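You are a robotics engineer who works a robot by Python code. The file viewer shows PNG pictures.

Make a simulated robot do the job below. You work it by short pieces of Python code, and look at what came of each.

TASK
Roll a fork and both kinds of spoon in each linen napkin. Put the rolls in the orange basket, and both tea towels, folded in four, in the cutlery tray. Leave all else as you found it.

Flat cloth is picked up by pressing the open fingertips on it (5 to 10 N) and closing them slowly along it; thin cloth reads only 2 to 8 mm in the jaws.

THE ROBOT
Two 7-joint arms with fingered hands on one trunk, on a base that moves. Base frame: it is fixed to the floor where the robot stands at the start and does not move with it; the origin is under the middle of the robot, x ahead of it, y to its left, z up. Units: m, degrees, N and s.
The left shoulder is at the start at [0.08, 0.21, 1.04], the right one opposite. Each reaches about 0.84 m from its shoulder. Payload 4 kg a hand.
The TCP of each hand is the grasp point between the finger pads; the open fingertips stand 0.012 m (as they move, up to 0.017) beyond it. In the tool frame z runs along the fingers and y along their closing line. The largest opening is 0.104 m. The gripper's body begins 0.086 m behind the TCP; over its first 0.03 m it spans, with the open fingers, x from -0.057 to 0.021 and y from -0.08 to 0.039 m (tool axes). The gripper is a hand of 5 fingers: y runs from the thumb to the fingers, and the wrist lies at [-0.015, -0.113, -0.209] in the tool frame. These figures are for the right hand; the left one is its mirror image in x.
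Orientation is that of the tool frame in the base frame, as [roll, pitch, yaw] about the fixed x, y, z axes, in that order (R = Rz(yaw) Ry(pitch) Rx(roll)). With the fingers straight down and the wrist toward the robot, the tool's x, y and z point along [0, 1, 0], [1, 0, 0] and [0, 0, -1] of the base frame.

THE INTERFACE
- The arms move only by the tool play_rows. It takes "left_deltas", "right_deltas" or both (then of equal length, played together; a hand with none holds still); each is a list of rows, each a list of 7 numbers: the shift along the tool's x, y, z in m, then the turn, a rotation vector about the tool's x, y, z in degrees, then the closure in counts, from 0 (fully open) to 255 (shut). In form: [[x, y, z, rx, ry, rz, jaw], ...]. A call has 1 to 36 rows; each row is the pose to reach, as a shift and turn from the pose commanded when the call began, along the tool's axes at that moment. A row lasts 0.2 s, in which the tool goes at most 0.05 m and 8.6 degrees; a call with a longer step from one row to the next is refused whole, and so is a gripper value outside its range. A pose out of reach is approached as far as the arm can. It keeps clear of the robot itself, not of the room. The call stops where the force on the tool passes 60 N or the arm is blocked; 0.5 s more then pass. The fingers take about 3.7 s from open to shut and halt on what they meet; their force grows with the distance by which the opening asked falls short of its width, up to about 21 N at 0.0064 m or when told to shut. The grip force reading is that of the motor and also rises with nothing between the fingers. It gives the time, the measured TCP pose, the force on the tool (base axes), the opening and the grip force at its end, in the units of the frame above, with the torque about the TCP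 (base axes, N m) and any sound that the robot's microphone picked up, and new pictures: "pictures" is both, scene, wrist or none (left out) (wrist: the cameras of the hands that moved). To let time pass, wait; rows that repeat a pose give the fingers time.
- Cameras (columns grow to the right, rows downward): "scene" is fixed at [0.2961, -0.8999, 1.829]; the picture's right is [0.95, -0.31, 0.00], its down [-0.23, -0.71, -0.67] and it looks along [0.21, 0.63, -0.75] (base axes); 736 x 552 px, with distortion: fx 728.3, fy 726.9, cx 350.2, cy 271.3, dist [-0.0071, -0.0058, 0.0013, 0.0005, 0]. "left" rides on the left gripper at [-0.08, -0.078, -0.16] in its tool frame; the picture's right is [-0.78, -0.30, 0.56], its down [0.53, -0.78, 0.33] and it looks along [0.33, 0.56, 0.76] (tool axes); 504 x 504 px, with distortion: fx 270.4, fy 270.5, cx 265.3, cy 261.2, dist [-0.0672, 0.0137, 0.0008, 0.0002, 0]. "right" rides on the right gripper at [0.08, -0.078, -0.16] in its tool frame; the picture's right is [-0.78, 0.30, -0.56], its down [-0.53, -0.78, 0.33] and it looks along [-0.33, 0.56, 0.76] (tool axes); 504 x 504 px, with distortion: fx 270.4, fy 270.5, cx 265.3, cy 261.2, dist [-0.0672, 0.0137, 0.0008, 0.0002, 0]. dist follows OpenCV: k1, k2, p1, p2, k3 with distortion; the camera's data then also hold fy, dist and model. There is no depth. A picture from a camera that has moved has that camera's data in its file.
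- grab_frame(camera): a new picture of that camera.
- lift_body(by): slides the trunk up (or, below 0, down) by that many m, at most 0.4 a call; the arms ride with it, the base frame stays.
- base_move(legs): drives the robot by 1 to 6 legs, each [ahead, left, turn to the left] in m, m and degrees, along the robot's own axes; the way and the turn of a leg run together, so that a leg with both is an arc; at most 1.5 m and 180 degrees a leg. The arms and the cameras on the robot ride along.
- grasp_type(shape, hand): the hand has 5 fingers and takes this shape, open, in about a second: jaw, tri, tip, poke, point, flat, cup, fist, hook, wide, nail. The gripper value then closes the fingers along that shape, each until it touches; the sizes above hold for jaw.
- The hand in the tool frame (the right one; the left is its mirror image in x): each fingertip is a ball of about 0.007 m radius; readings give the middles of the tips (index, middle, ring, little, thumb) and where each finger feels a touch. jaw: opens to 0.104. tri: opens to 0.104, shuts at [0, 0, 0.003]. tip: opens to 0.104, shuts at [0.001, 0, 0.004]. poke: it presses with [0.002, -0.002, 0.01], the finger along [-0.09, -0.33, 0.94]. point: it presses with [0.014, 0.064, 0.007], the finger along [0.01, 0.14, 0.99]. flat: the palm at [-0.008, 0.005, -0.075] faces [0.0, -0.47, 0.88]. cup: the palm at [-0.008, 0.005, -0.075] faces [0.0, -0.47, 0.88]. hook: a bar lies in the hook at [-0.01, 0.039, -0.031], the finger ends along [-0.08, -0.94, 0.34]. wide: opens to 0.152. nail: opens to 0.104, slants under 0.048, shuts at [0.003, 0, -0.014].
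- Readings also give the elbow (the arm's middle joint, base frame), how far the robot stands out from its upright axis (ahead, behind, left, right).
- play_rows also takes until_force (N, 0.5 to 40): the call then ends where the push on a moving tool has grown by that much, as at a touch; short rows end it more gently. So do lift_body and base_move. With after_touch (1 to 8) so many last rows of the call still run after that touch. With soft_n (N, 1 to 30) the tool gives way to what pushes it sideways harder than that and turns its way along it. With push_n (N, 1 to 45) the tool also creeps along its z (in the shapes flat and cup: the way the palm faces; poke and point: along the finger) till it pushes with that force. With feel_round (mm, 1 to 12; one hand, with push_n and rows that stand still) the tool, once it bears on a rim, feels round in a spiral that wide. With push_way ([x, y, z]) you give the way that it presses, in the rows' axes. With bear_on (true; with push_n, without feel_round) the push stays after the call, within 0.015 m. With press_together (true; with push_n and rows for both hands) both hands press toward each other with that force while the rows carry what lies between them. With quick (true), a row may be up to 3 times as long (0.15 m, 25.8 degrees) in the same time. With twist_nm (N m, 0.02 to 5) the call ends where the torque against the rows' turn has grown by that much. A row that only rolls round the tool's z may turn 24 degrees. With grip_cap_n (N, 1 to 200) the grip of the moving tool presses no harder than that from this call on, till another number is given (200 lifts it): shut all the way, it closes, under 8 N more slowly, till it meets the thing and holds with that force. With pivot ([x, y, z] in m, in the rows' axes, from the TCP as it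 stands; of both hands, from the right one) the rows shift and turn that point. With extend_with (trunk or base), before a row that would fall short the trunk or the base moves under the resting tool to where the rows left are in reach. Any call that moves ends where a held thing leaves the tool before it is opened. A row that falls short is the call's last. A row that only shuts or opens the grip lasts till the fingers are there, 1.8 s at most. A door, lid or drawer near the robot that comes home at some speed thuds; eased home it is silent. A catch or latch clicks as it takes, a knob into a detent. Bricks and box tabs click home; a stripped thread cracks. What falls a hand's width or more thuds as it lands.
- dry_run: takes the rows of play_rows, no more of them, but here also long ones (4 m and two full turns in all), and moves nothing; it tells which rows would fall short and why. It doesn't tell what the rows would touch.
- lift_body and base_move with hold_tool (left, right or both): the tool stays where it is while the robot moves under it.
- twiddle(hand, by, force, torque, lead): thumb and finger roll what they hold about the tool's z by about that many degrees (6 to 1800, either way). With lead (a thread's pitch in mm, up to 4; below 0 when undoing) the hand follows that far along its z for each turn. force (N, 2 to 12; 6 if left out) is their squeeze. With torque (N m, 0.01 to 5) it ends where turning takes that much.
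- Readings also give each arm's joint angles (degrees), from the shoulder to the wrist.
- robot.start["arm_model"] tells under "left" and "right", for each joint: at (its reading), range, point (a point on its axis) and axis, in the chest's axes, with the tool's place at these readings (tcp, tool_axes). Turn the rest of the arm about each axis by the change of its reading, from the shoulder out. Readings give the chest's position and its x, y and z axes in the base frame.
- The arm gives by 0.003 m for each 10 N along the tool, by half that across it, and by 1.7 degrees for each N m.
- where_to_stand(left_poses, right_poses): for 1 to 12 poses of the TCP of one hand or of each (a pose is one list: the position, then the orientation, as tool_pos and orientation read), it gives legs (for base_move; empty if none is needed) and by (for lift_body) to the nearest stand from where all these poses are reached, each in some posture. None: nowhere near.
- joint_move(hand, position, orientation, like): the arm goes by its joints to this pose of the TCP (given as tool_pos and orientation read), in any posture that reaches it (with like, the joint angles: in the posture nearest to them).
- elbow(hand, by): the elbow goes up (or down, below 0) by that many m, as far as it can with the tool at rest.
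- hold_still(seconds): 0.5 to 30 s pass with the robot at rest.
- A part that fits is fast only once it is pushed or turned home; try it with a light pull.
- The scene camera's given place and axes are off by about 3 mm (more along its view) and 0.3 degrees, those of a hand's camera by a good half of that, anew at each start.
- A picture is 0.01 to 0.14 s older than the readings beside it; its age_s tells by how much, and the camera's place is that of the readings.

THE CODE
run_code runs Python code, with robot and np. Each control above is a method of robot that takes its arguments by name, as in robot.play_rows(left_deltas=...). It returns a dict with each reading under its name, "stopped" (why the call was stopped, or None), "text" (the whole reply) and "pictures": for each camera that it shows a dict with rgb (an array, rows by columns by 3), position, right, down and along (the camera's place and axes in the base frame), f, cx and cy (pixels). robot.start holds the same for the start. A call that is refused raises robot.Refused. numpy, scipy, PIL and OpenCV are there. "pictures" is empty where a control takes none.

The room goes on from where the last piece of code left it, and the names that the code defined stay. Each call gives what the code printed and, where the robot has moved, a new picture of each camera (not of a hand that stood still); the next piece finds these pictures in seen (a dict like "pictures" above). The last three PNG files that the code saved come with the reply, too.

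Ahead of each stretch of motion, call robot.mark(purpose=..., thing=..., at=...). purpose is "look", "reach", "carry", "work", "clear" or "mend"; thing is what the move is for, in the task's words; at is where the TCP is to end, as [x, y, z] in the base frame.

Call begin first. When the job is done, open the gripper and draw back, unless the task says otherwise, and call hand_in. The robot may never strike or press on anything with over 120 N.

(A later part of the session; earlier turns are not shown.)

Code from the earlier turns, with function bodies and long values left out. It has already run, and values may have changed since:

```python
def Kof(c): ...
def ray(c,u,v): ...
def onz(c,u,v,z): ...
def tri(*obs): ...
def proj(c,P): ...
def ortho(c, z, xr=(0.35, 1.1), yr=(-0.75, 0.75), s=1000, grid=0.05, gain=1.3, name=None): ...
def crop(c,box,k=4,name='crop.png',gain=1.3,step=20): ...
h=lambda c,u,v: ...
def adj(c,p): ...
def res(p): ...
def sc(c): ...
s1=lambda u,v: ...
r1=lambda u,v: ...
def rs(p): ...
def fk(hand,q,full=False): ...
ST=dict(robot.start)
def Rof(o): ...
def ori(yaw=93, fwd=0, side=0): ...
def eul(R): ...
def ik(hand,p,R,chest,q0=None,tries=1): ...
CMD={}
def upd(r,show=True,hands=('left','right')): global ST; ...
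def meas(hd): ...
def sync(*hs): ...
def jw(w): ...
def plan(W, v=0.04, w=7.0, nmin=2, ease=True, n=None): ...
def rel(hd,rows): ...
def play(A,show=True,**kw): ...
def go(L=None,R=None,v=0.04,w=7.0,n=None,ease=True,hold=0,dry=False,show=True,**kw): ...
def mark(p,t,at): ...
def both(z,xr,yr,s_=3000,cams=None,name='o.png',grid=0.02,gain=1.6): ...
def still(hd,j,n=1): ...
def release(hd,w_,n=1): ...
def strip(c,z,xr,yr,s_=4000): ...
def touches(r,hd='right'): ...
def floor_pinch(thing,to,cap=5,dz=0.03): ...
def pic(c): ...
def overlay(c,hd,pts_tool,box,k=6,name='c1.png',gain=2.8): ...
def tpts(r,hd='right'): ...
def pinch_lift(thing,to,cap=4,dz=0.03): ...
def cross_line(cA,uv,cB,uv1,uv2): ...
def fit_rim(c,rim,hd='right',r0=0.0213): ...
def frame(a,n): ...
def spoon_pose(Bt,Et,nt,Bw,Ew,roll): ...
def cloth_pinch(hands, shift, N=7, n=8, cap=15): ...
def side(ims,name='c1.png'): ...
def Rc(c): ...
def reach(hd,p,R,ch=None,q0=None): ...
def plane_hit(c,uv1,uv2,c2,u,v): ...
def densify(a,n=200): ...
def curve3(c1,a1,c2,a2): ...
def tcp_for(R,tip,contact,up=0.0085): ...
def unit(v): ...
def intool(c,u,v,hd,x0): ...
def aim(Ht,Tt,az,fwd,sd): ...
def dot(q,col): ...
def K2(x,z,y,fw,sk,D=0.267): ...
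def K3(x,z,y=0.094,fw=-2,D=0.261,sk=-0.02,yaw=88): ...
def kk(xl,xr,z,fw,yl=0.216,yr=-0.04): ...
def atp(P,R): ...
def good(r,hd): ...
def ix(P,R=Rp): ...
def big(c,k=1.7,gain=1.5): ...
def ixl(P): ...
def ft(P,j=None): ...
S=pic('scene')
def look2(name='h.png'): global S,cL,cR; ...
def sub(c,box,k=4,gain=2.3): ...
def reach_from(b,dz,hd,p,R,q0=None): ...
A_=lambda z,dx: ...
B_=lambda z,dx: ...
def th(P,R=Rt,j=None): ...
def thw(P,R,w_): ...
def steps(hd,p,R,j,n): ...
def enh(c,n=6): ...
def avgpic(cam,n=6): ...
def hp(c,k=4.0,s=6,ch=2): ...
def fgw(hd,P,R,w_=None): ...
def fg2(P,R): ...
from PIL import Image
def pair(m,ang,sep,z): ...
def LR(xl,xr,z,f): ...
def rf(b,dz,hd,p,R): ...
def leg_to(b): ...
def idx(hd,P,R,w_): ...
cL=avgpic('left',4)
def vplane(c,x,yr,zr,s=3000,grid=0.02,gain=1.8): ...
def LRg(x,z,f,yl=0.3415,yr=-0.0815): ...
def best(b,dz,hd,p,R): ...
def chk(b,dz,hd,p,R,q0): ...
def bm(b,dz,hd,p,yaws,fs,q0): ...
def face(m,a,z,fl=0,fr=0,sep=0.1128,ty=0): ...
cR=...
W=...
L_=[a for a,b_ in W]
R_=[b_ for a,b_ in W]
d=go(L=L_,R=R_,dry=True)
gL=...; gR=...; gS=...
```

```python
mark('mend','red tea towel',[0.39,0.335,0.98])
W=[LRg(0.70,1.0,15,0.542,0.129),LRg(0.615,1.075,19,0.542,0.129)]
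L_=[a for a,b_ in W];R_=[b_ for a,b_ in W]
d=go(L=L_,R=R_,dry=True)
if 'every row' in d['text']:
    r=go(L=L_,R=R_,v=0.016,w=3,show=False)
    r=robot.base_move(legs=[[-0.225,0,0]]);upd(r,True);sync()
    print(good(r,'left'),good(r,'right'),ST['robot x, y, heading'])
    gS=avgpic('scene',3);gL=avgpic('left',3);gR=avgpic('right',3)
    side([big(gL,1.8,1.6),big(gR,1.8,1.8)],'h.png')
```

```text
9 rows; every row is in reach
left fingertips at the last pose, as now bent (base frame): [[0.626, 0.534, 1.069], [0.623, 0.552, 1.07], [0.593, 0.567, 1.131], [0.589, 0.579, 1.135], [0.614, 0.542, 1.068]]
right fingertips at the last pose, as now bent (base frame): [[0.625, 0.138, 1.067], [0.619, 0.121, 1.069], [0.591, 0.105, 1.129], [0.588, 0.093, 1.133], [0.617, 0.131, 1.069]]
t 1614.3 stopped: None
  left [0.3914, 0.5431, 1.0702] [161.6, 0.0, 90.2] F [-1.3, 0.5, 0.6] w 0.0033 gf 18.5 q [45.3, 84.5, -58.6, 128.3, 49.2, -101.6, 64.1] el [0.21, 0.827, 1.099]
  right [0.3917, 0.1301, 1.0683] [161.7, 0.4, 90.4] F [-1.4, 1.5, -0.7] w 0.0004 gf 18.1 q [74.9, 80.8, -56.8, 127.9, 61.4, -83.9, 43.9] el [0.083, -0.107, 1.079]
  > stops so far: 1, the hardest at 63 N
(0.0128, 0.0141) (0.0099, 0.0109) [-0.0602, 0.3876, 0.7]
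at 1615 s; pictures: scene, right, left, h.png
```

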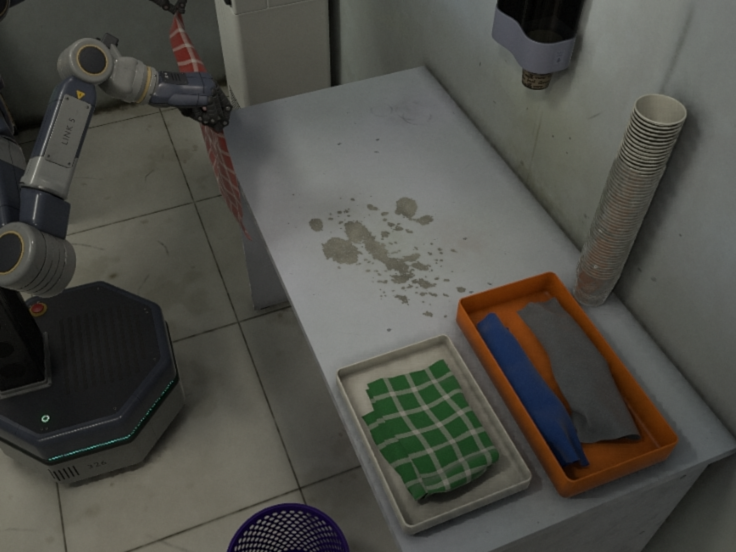

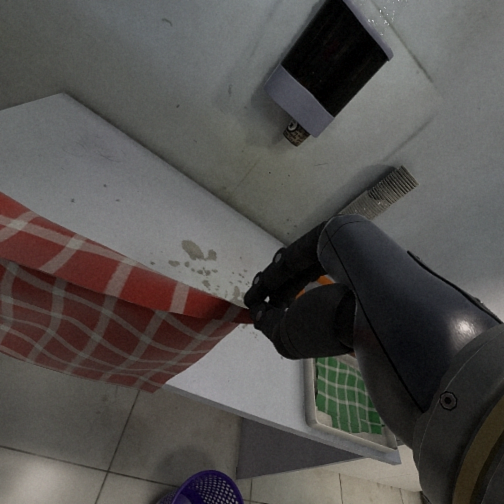

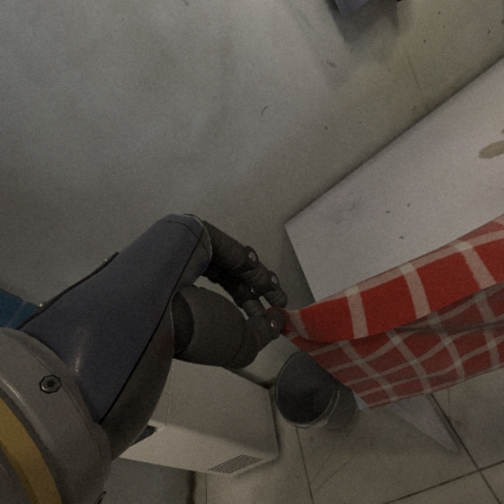

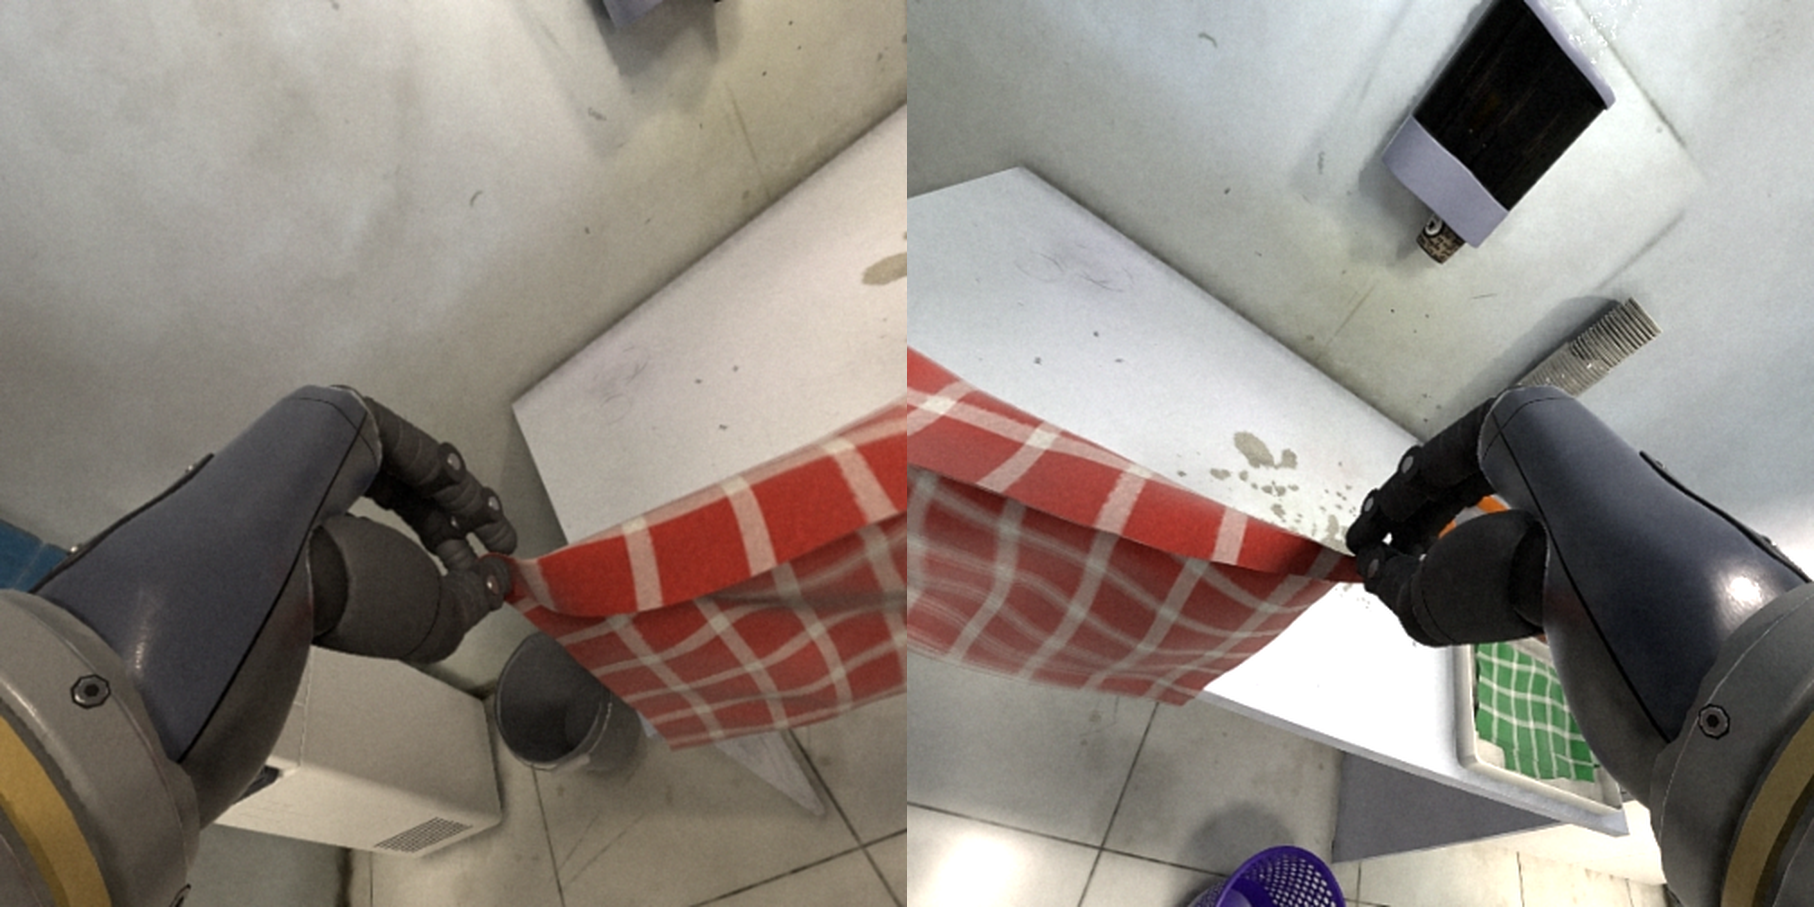

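```python
mark('work','red tea towel',[0.70,0.335,0.89])
r=go(L=[([0.391,0.543,0.945],ori(90.2,12),None)],R=[([0.391,0.130,0.945],ori(90.2,12),None)],v=0.018,w=3,show=False)
r=robot.base_move(legs=[[0.165,0,-0.5]]);upd(r,True);sync()
print(good(r,'left'),good(r,'right'),ST['robot x, y, heading'])
yl=CMD['left'][0][1];yr=yl-0.413
W=[LRg(0.63,0.92,12,yl,yr),LRg(0.71,0.89,11,yl,yr)]
L_=[a for a,b_ in W];R_=[b_ for a,b_ in W]
d=go(L=L_,R=R_,dry=True)
if 'every row' in d['text']:
    r=go(L=L_,R=R_,v=0.014,w=3,hold=1)
    print(good(r,'left'),good(r,'right'))
    gS=avgpic('scene',8);gL=avgpic('left',3);gR=avgpic('right',3)
    ortho(gS,0.752,(0.45,0.78),(0.05,0.63),3000,0.02,1.8).save('o.png')
    side([big(gL,1.8,1.6),big(gR,1.8,1.8)],'h.png')
```

```text
t 1619.1 stopped: None
  left [0.5563, 0.5397, 0.9451] [167.9, 0.1, 89.6] F [-0.8, 0.2, 0.5] w 0.0033 gf 17.8 q [51.8, 69.2, -83.0, 128.8, 31.1, -89.7, 65.5] el [0.338, 0.834, 1.029]
  right [0.5523, 0.1272, 0.9456] [168.0, 0.0, 89.7] F [-1.1, 0.7, -0.3] w 0.0004 gf 17.6 q [80.4, 64.5, -80.1, 128.5, 42.6, -75.4, 40.6] el [0.208, -0.087, 1.006]
  > stops so far: 1, the hardest at 63 N
(0.0128, 0.0141) (0.0103, 0.0109) [0.1025, 0.3894, 0.1]
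7 rows; every row is in reach
left fingertips at the last pose, as now bent (base frame): [[0.719, 0.531, 0.887], [0.715, 0.549, 0.889], [0.694, 0.564, 0.953], [0.691, 0.576, 0.957], [0.706, 0.539, 0.888]]
right fingertips at the last pose, as now bent (base frame): [[0.719, 0.135, 0.887], [0.712, 0.118, 0.889], [0.694, 0.102, 0.953], [0.691, 0.09, 0.957], [0.711, 0.128, 0.89]]
t 1622.5 stopped: None
  left [0.7101, 0.5396, 0.89] [168.8, -0.2, 90.2] F [-1.7, 0.3, 0.2] w 0.0033 gf 17.6 q [39.7, 68.2, -82.4, 93.5, 29.8, -68.4, 55.6] el [0.382, 0.794, 1.024]
  right [0.7109, 0.1266, 0.8897] [168.8, 0.0, 89.8] F [-1.3, -0.2, -0.4] w 0.0004 gf 17.9 q [56.6, 65.1, -78.9, 92.7, 38.5, -60.1, 36.1] el [0.315, -0.055, 1.008]
  > left joints allow a turn about the tool's z of: [160.0, -160.0]
  > right joints allow a turn about the tool's z of: [170.0, -150.0]
  > stops so far: 1, the hardest at 63 N
(0.0128, 0.0141) (0.0103, 0.0109)
at 1623 s; pictures: scene, right, left, o.png, h.png
```

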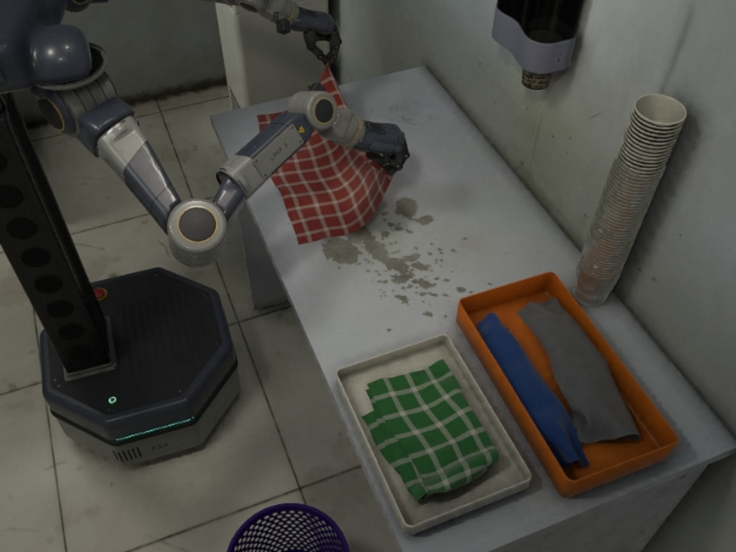

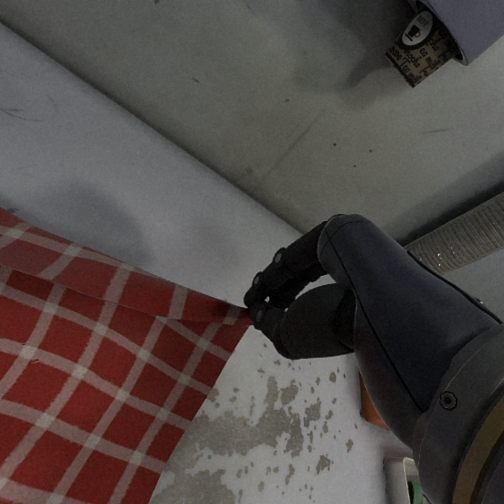

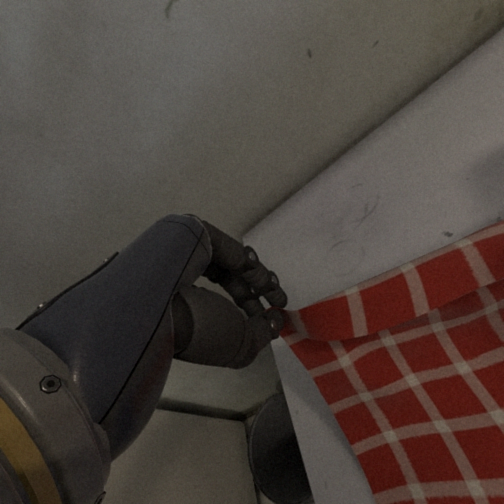

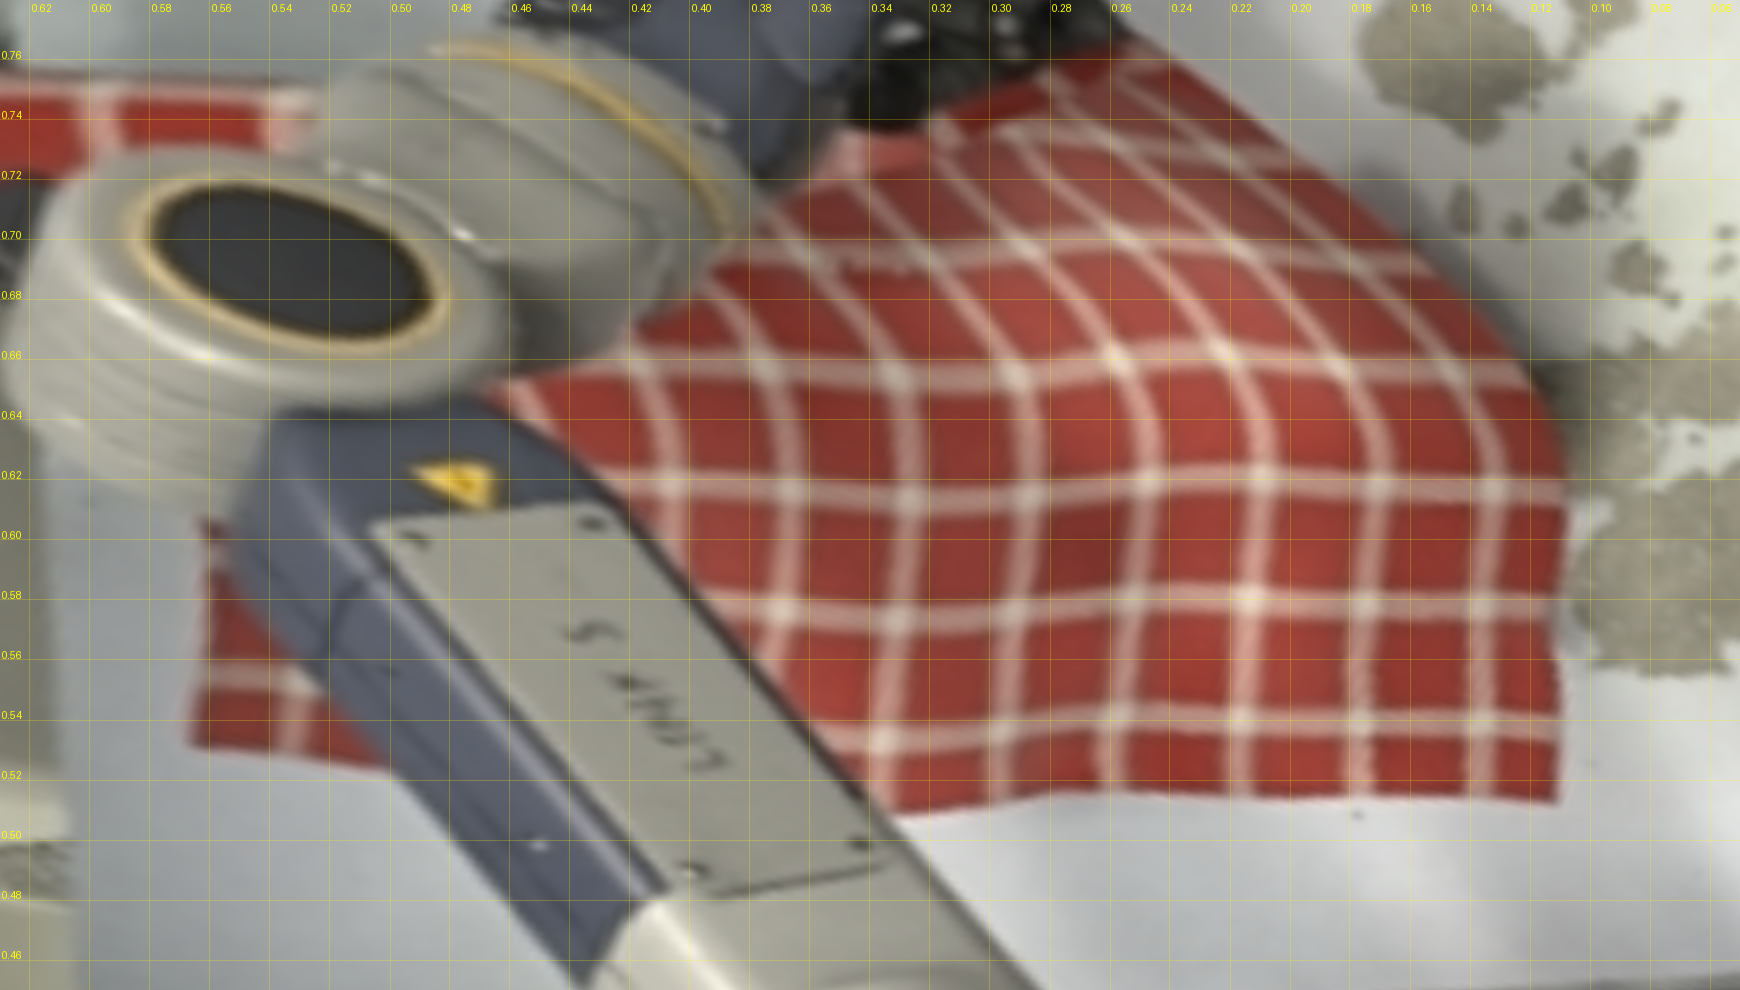

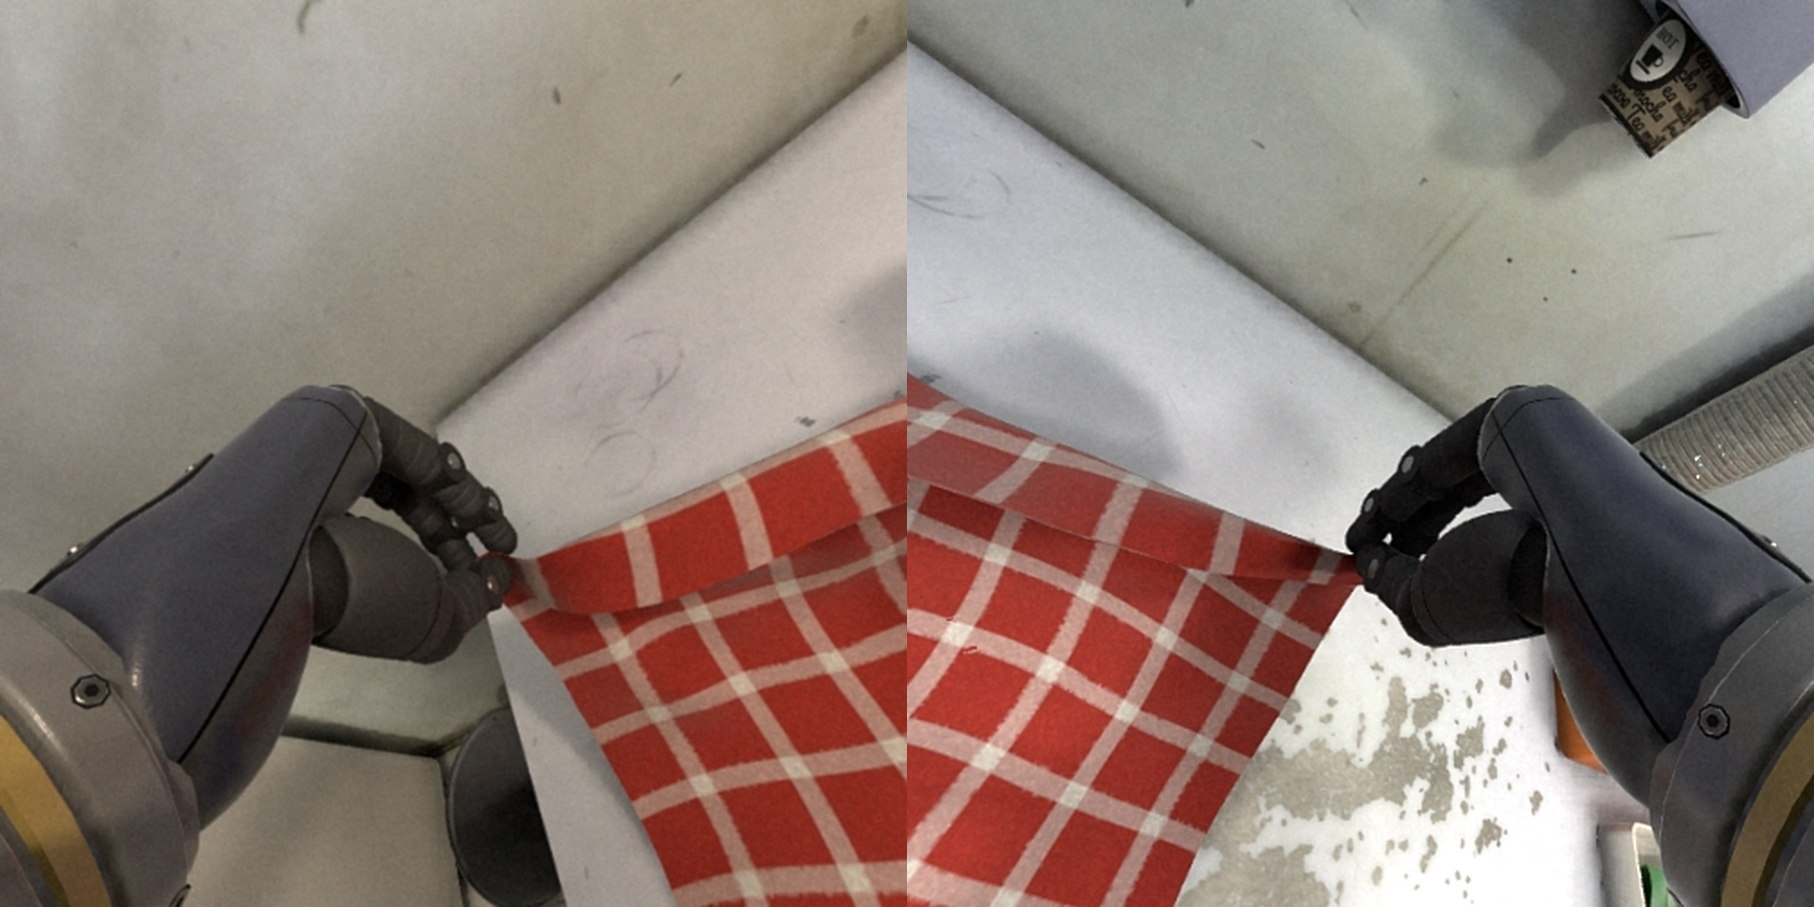

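```python
for z in (0.865,0.875,0.885):
    print(z,[onz(gL,u/1.8,v/1.8,z).round(3).tolist()[:2] for u,v in [(530,568),(635,522),(733,483),(838,440)]],[onz(gR,(u-907)/1.8,v/1.8,z).round(3).tolist()[:2] for u,v in [(1232,512),(1135,480),(1045,447)]])
```

```text
0.865 [[0.714, 0.534], [0.709, 0.486], [0.702, 0.448], [0.697, 0.414]] [[0.713, 0.181], [0.704, 0.217], [0.698, 0.247]]
0.875 [[0.708, 0.53], [0.702, 0.484], [0.696, 0.449], [0.691, 0.416]] [[0.707, 0.182], [0.698, 0.217], [0.692, 0.245]]
0.885 [[0.701, 0.525], [0.696, 0.483], [0.69, 0.45], [0.686, 0.419]] [[0.7, 0.184], [0.692, 0.216], [0.687, 0.242]]
at 1623 s; pictures: none, as the robot has not moved
```

```python
mark('work','red tea towel',[0.57,0.335,0.80])
def LRr(x,z,f,dl=0.012):return ([x+dl,0.5425,z],ori(90,f),None),([x,0.128,z],ori(90,f),None)
W=[LRr(0.665,0.89,8,0.006),LRr(0.625,0.86,5,0.01),LRr(0.585,0.825,2),LRr(0.562,0.803,0)]
L_=[a for a,b_ in W];R_=[b_ for a,b_ in W]
d=go(L=L_,R=R_,dry=True)
if 'every row' in d['text']:
    r=go(L=L_,R=R_,v=0.012,w=3,hold=1)
    print(good(r,'left'),good(r,'right'))
    gL=avgpic('left',3);gR=avgpic('right',3)
    side([big(gL,1.8,1.6),big(gR,1.8,1.8)],'h.png')
    both(0.756,(0.47,0.71),(0.07,0.61),s_=3000,cams=[gL,gR],name='o.png',gain=1.8)
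```

```text
7 rows; every row is in reach
left fingertips at the last pose, as now bent (base frame): [[0.582, 0.534, 0.799], [0.579, 0.552, 0.801], [0.57, 0.567, 0.868], [0.568, 0.579, 0.873], [0.57, 0.542, 0.802]]
right fingertips at the last pose, as now bent (base frame): [[0.57, 0.136, 0.799], [0.564, 0.119, 0.802], [0.558, 0.103, 0.868], [0.556, 0.091, 0.873], [0.563, 0.129, 0.803]]
t 1626.2 stopped: None
  left [0.5742, 0.5426, 0.8025] [-179.9, -0.1, 90.1] F [0.1, -0.7, 1.6] w 0.0033 gf 18.4 q [53.8, 57.4, -98.3, 110.8, 24.7, -75.3, 61.0] el [0.315, 0.819, 0.979]
  right [0.5621, 0.128, 0.8026] [180.0, -0.1, 90.1] F [-1.2, 1.3, 0.0] w 0.0004 gf 17.6 q [79.5, 54.4, -97.9, 112.4, 33.1, -66.0, 36.6] el [0.208, -0.063, 0.966]
  > left joints allow a turn about the tool's z of: [220.0, -110.0]
  > right joints allow a turn about the tool's z of: [130.0, -200.0]
  > stops so far: 1, the hardest at 63 N
(0.0128, 0.0141) (0.0103, 0.0109)
at 1626 s; pictures: scene, right, left, h.png, o.png
```

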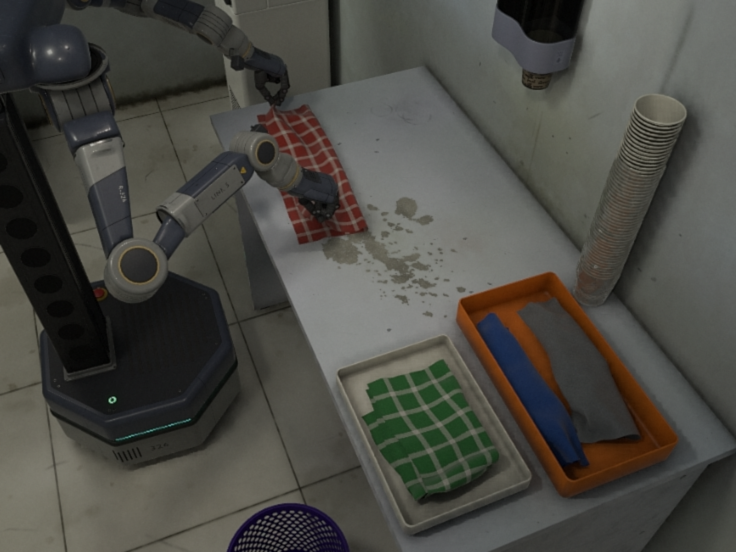

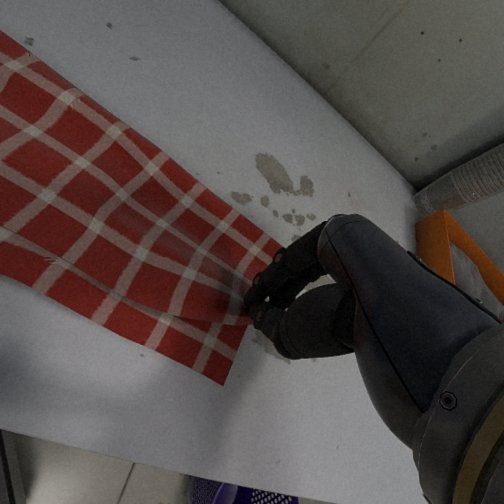

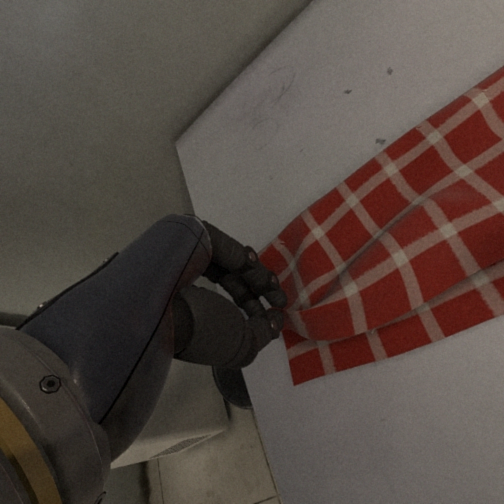

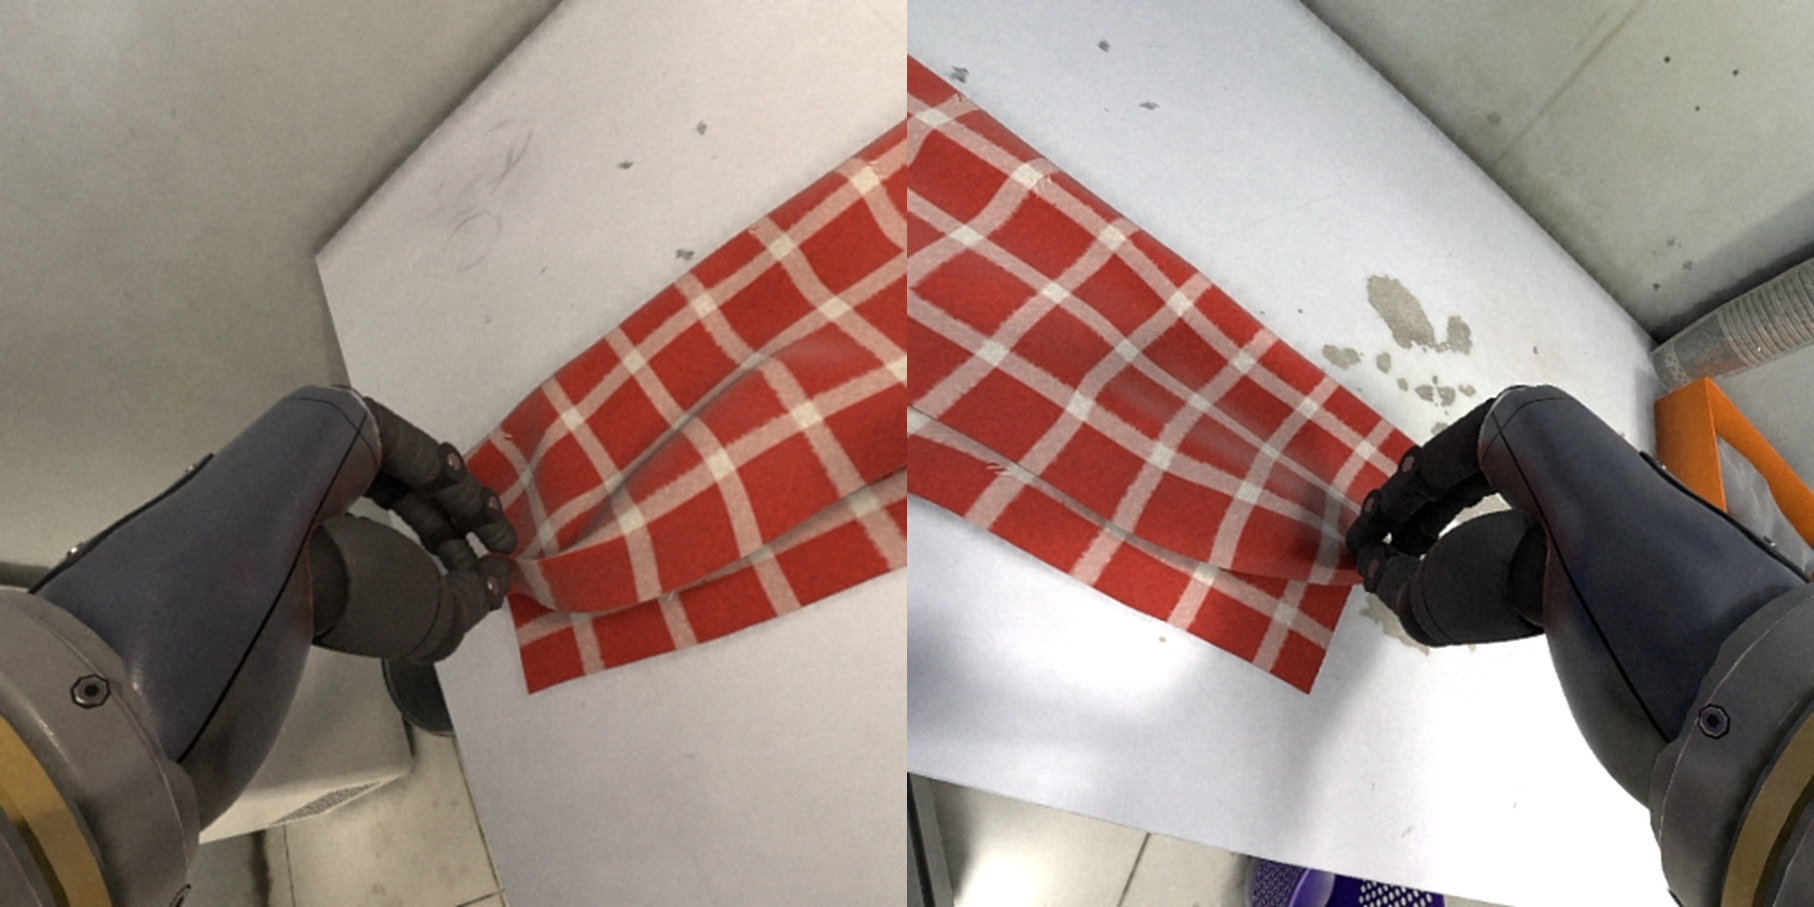

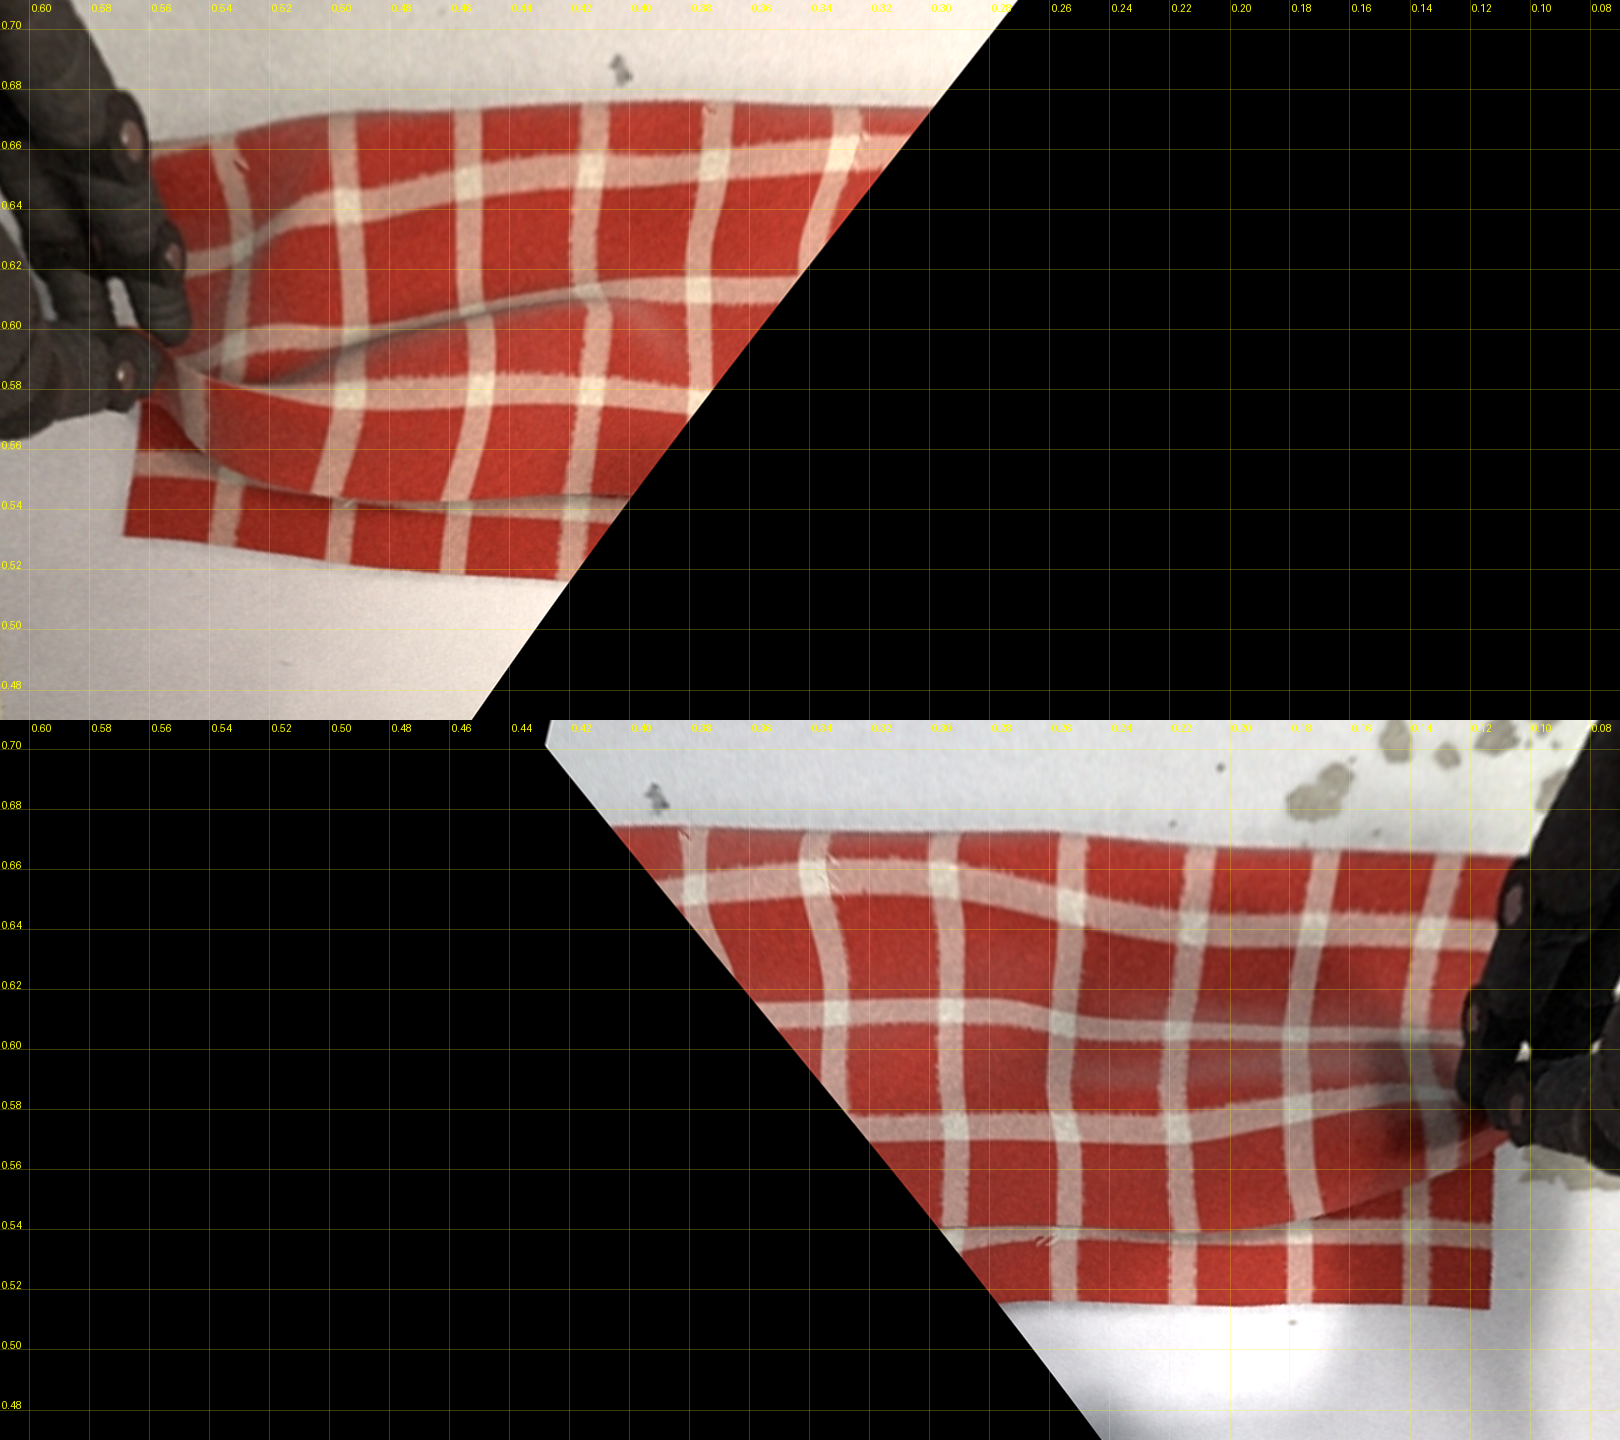

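```python
mark('work','red tea towel',[0.545,0.335,0.81])
W=[LRr(0.585,0.845,3),LRr(0.61,0.89,6),LRr(0.575,0.86,3),LRr(0.548,0.83,1),LRr(0.535,0.805,0)]
L_=[a for a,b_ in W];R_=[b_ for a,b_ in W]
d=go(L=L_,R=R_,dry=True)
if 'every row' in d['text']:
    r=go(L=L_,R=R_,v=0.011,w=3,hold=1)
    print(good(r,'left'),good(r,'right'))
    gL=avgpic('left',3);gR=avgpic('right',3)
    both(0.756,(0.45,0.69),(0.07,0.61),s_=3000,cams=[gL,gR],name='o.png',gain=1.8)
```

```text
8 rows; every row is in reach
left fingertips at the last pose, as now bent (base frame): [[0.555, 0.534, 0.801], [0.552, 0.552, 0.803], [0.543, 0.567, 0.87], [0.541, 0.579, 0.875], [0.543, 0.542, 0.804]]
right fingertips at the last pose, as now bent (base frame): [[0.543, 0.136, 0.801], [0.537, 0.119, 0.804], [0.531, 0.103, 0.87], [0.529, 0.091, 0.875], [0.536, 0.129, 0.805]]
t 1631.2 stopped: None
  left [0.5474, 0.5425, 0.8046] [179.9, -0.3, 90.1] F [-0.2, 0.0, 1.9] w 0.0033 gf 18.0 q [57.0, 56.9, -102.1, 116.2, 22.3, -77.4, 63.6] el [0.303, 0.825, 0.978]
  right [0.5357, 0.1282, 0.8046] [179.7, -0.1, 90.2] F [-1.1, -0.3, -1.2] w 0.0004 gf 18.0 q [85.9, 53.3, -101.8, 117.6, 31.3, -66.3, 36.1] el [0.18, -0.062, 0.962]
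  > left joints allow a turn about the tool's z of: [220.0, -50.0]
  > right joints allow a turn about the tool's z of: [60.0, -210.0]
  > stops so far: 1, the hardest at 63 N
(0.0128, 0.0141) (0.0103, 0.0109)
at 1631 s; pictures: scene, right, left, o.png
```

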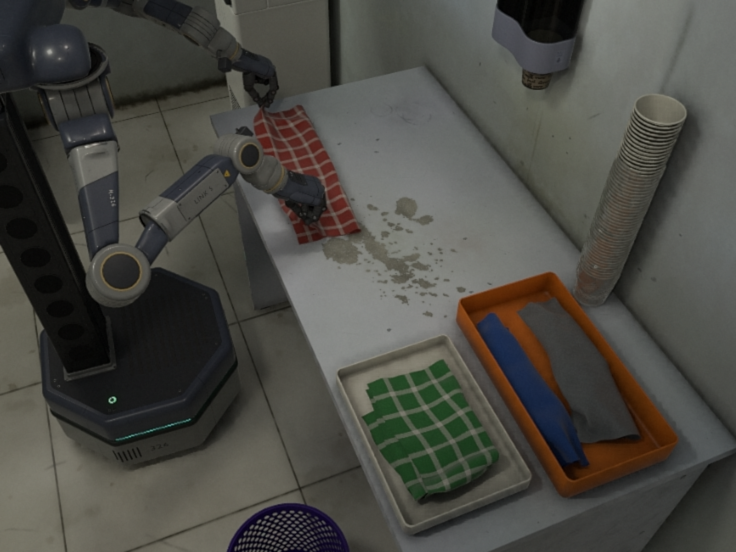

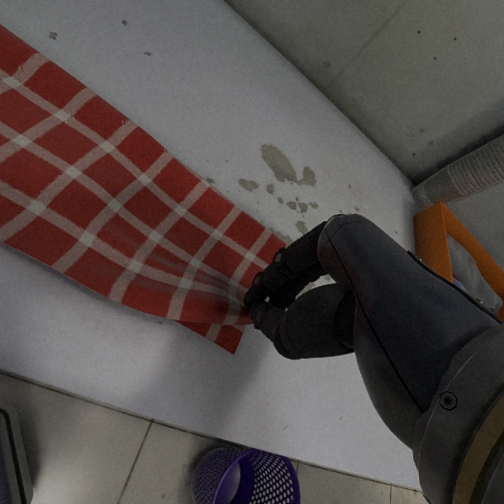

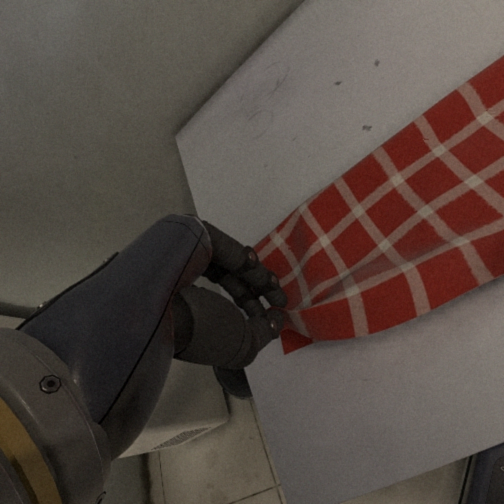

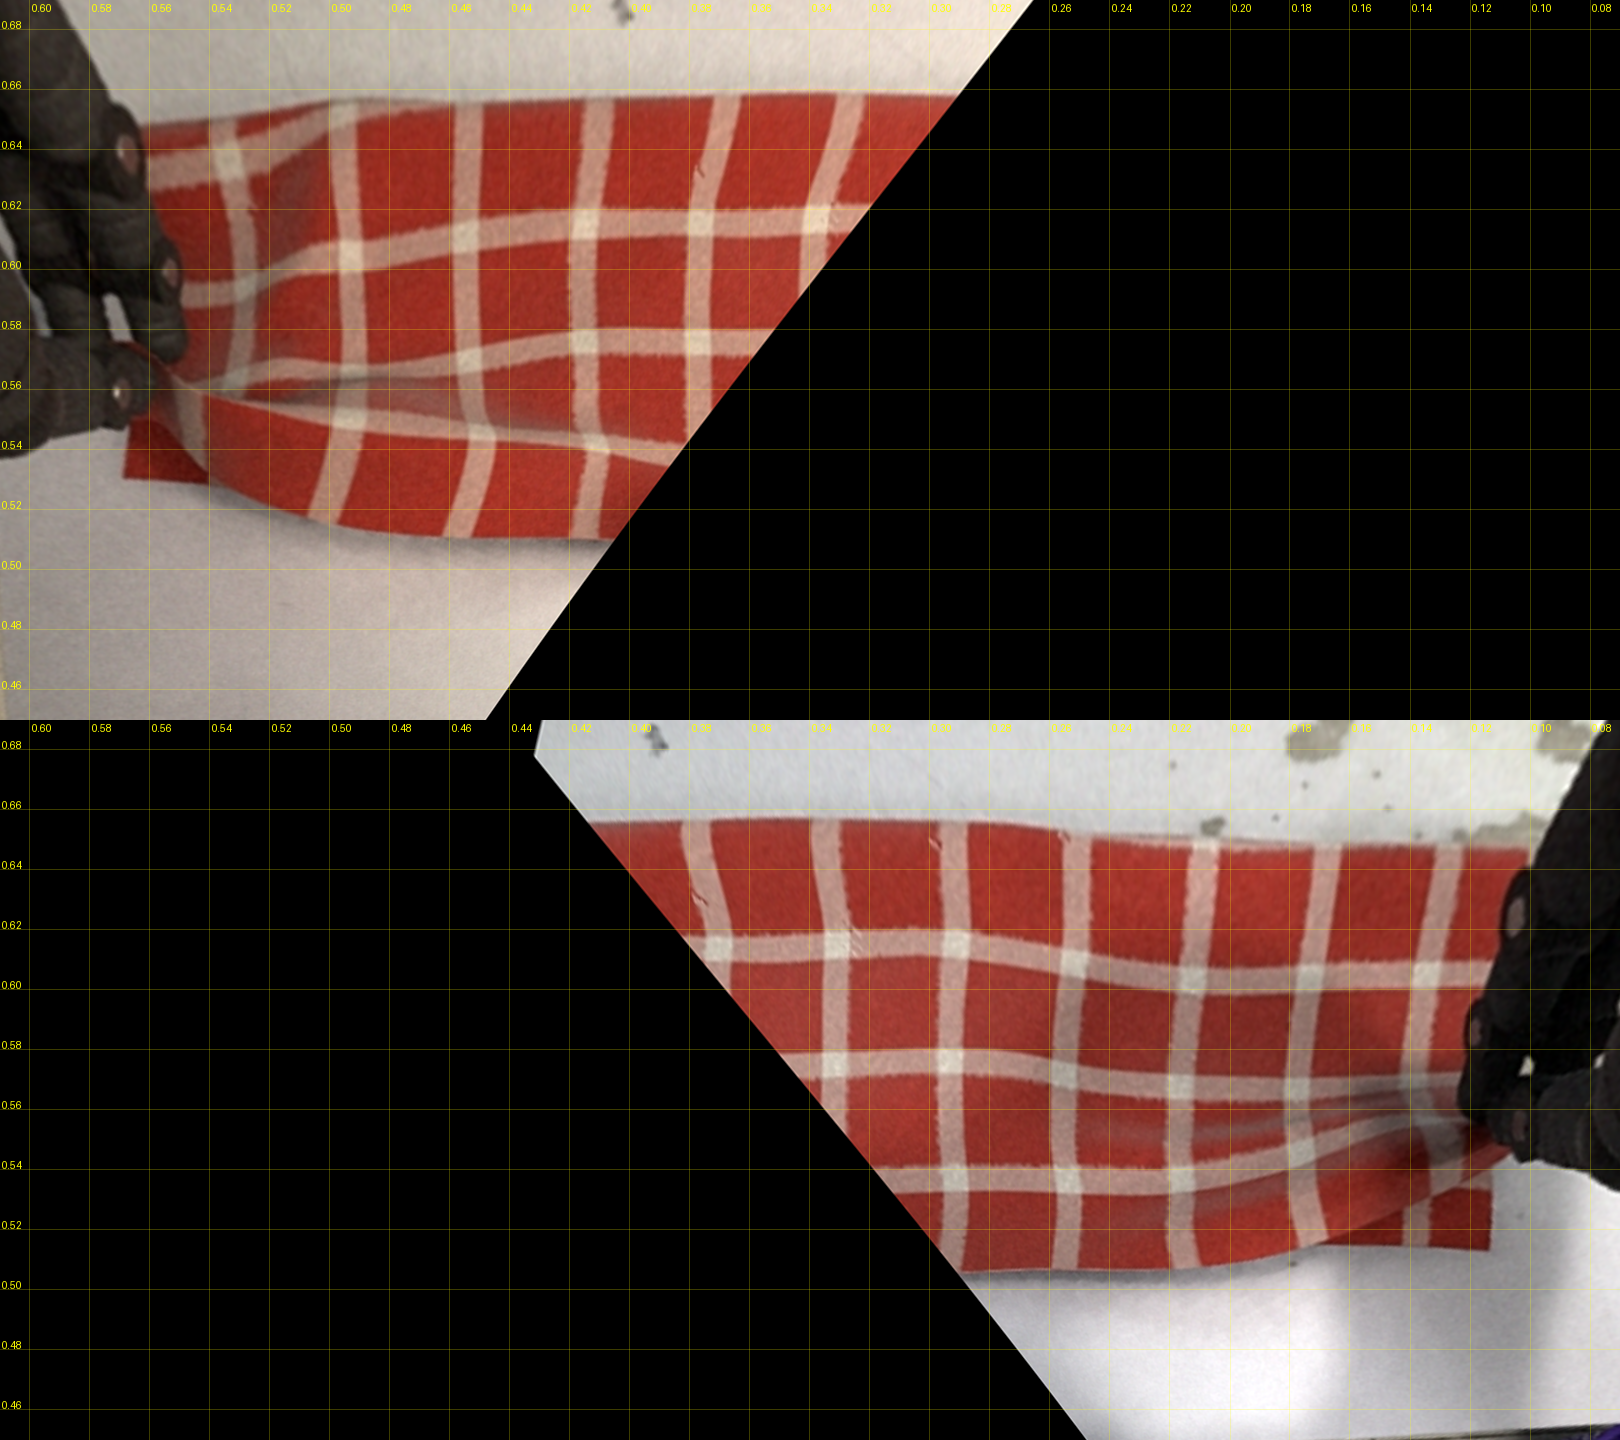

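```python
import inspect
look2()
Image.fromarray(S['rgb']).save('s.png')
I=Image.new('RGB',(1008,504));I.paste(Image.fromarray(cL['rgb']),(0,0));I.paste(Image.fromarray(cR['rgb']),(504,0));I.save('h.png')
both(0.753,(0.44,0.76),(0.05,0.62),1500,cams=[S,cL,cR],name='o.png')
```

```text
at 1631 s; pictures: s.png, h.png, o.png
```

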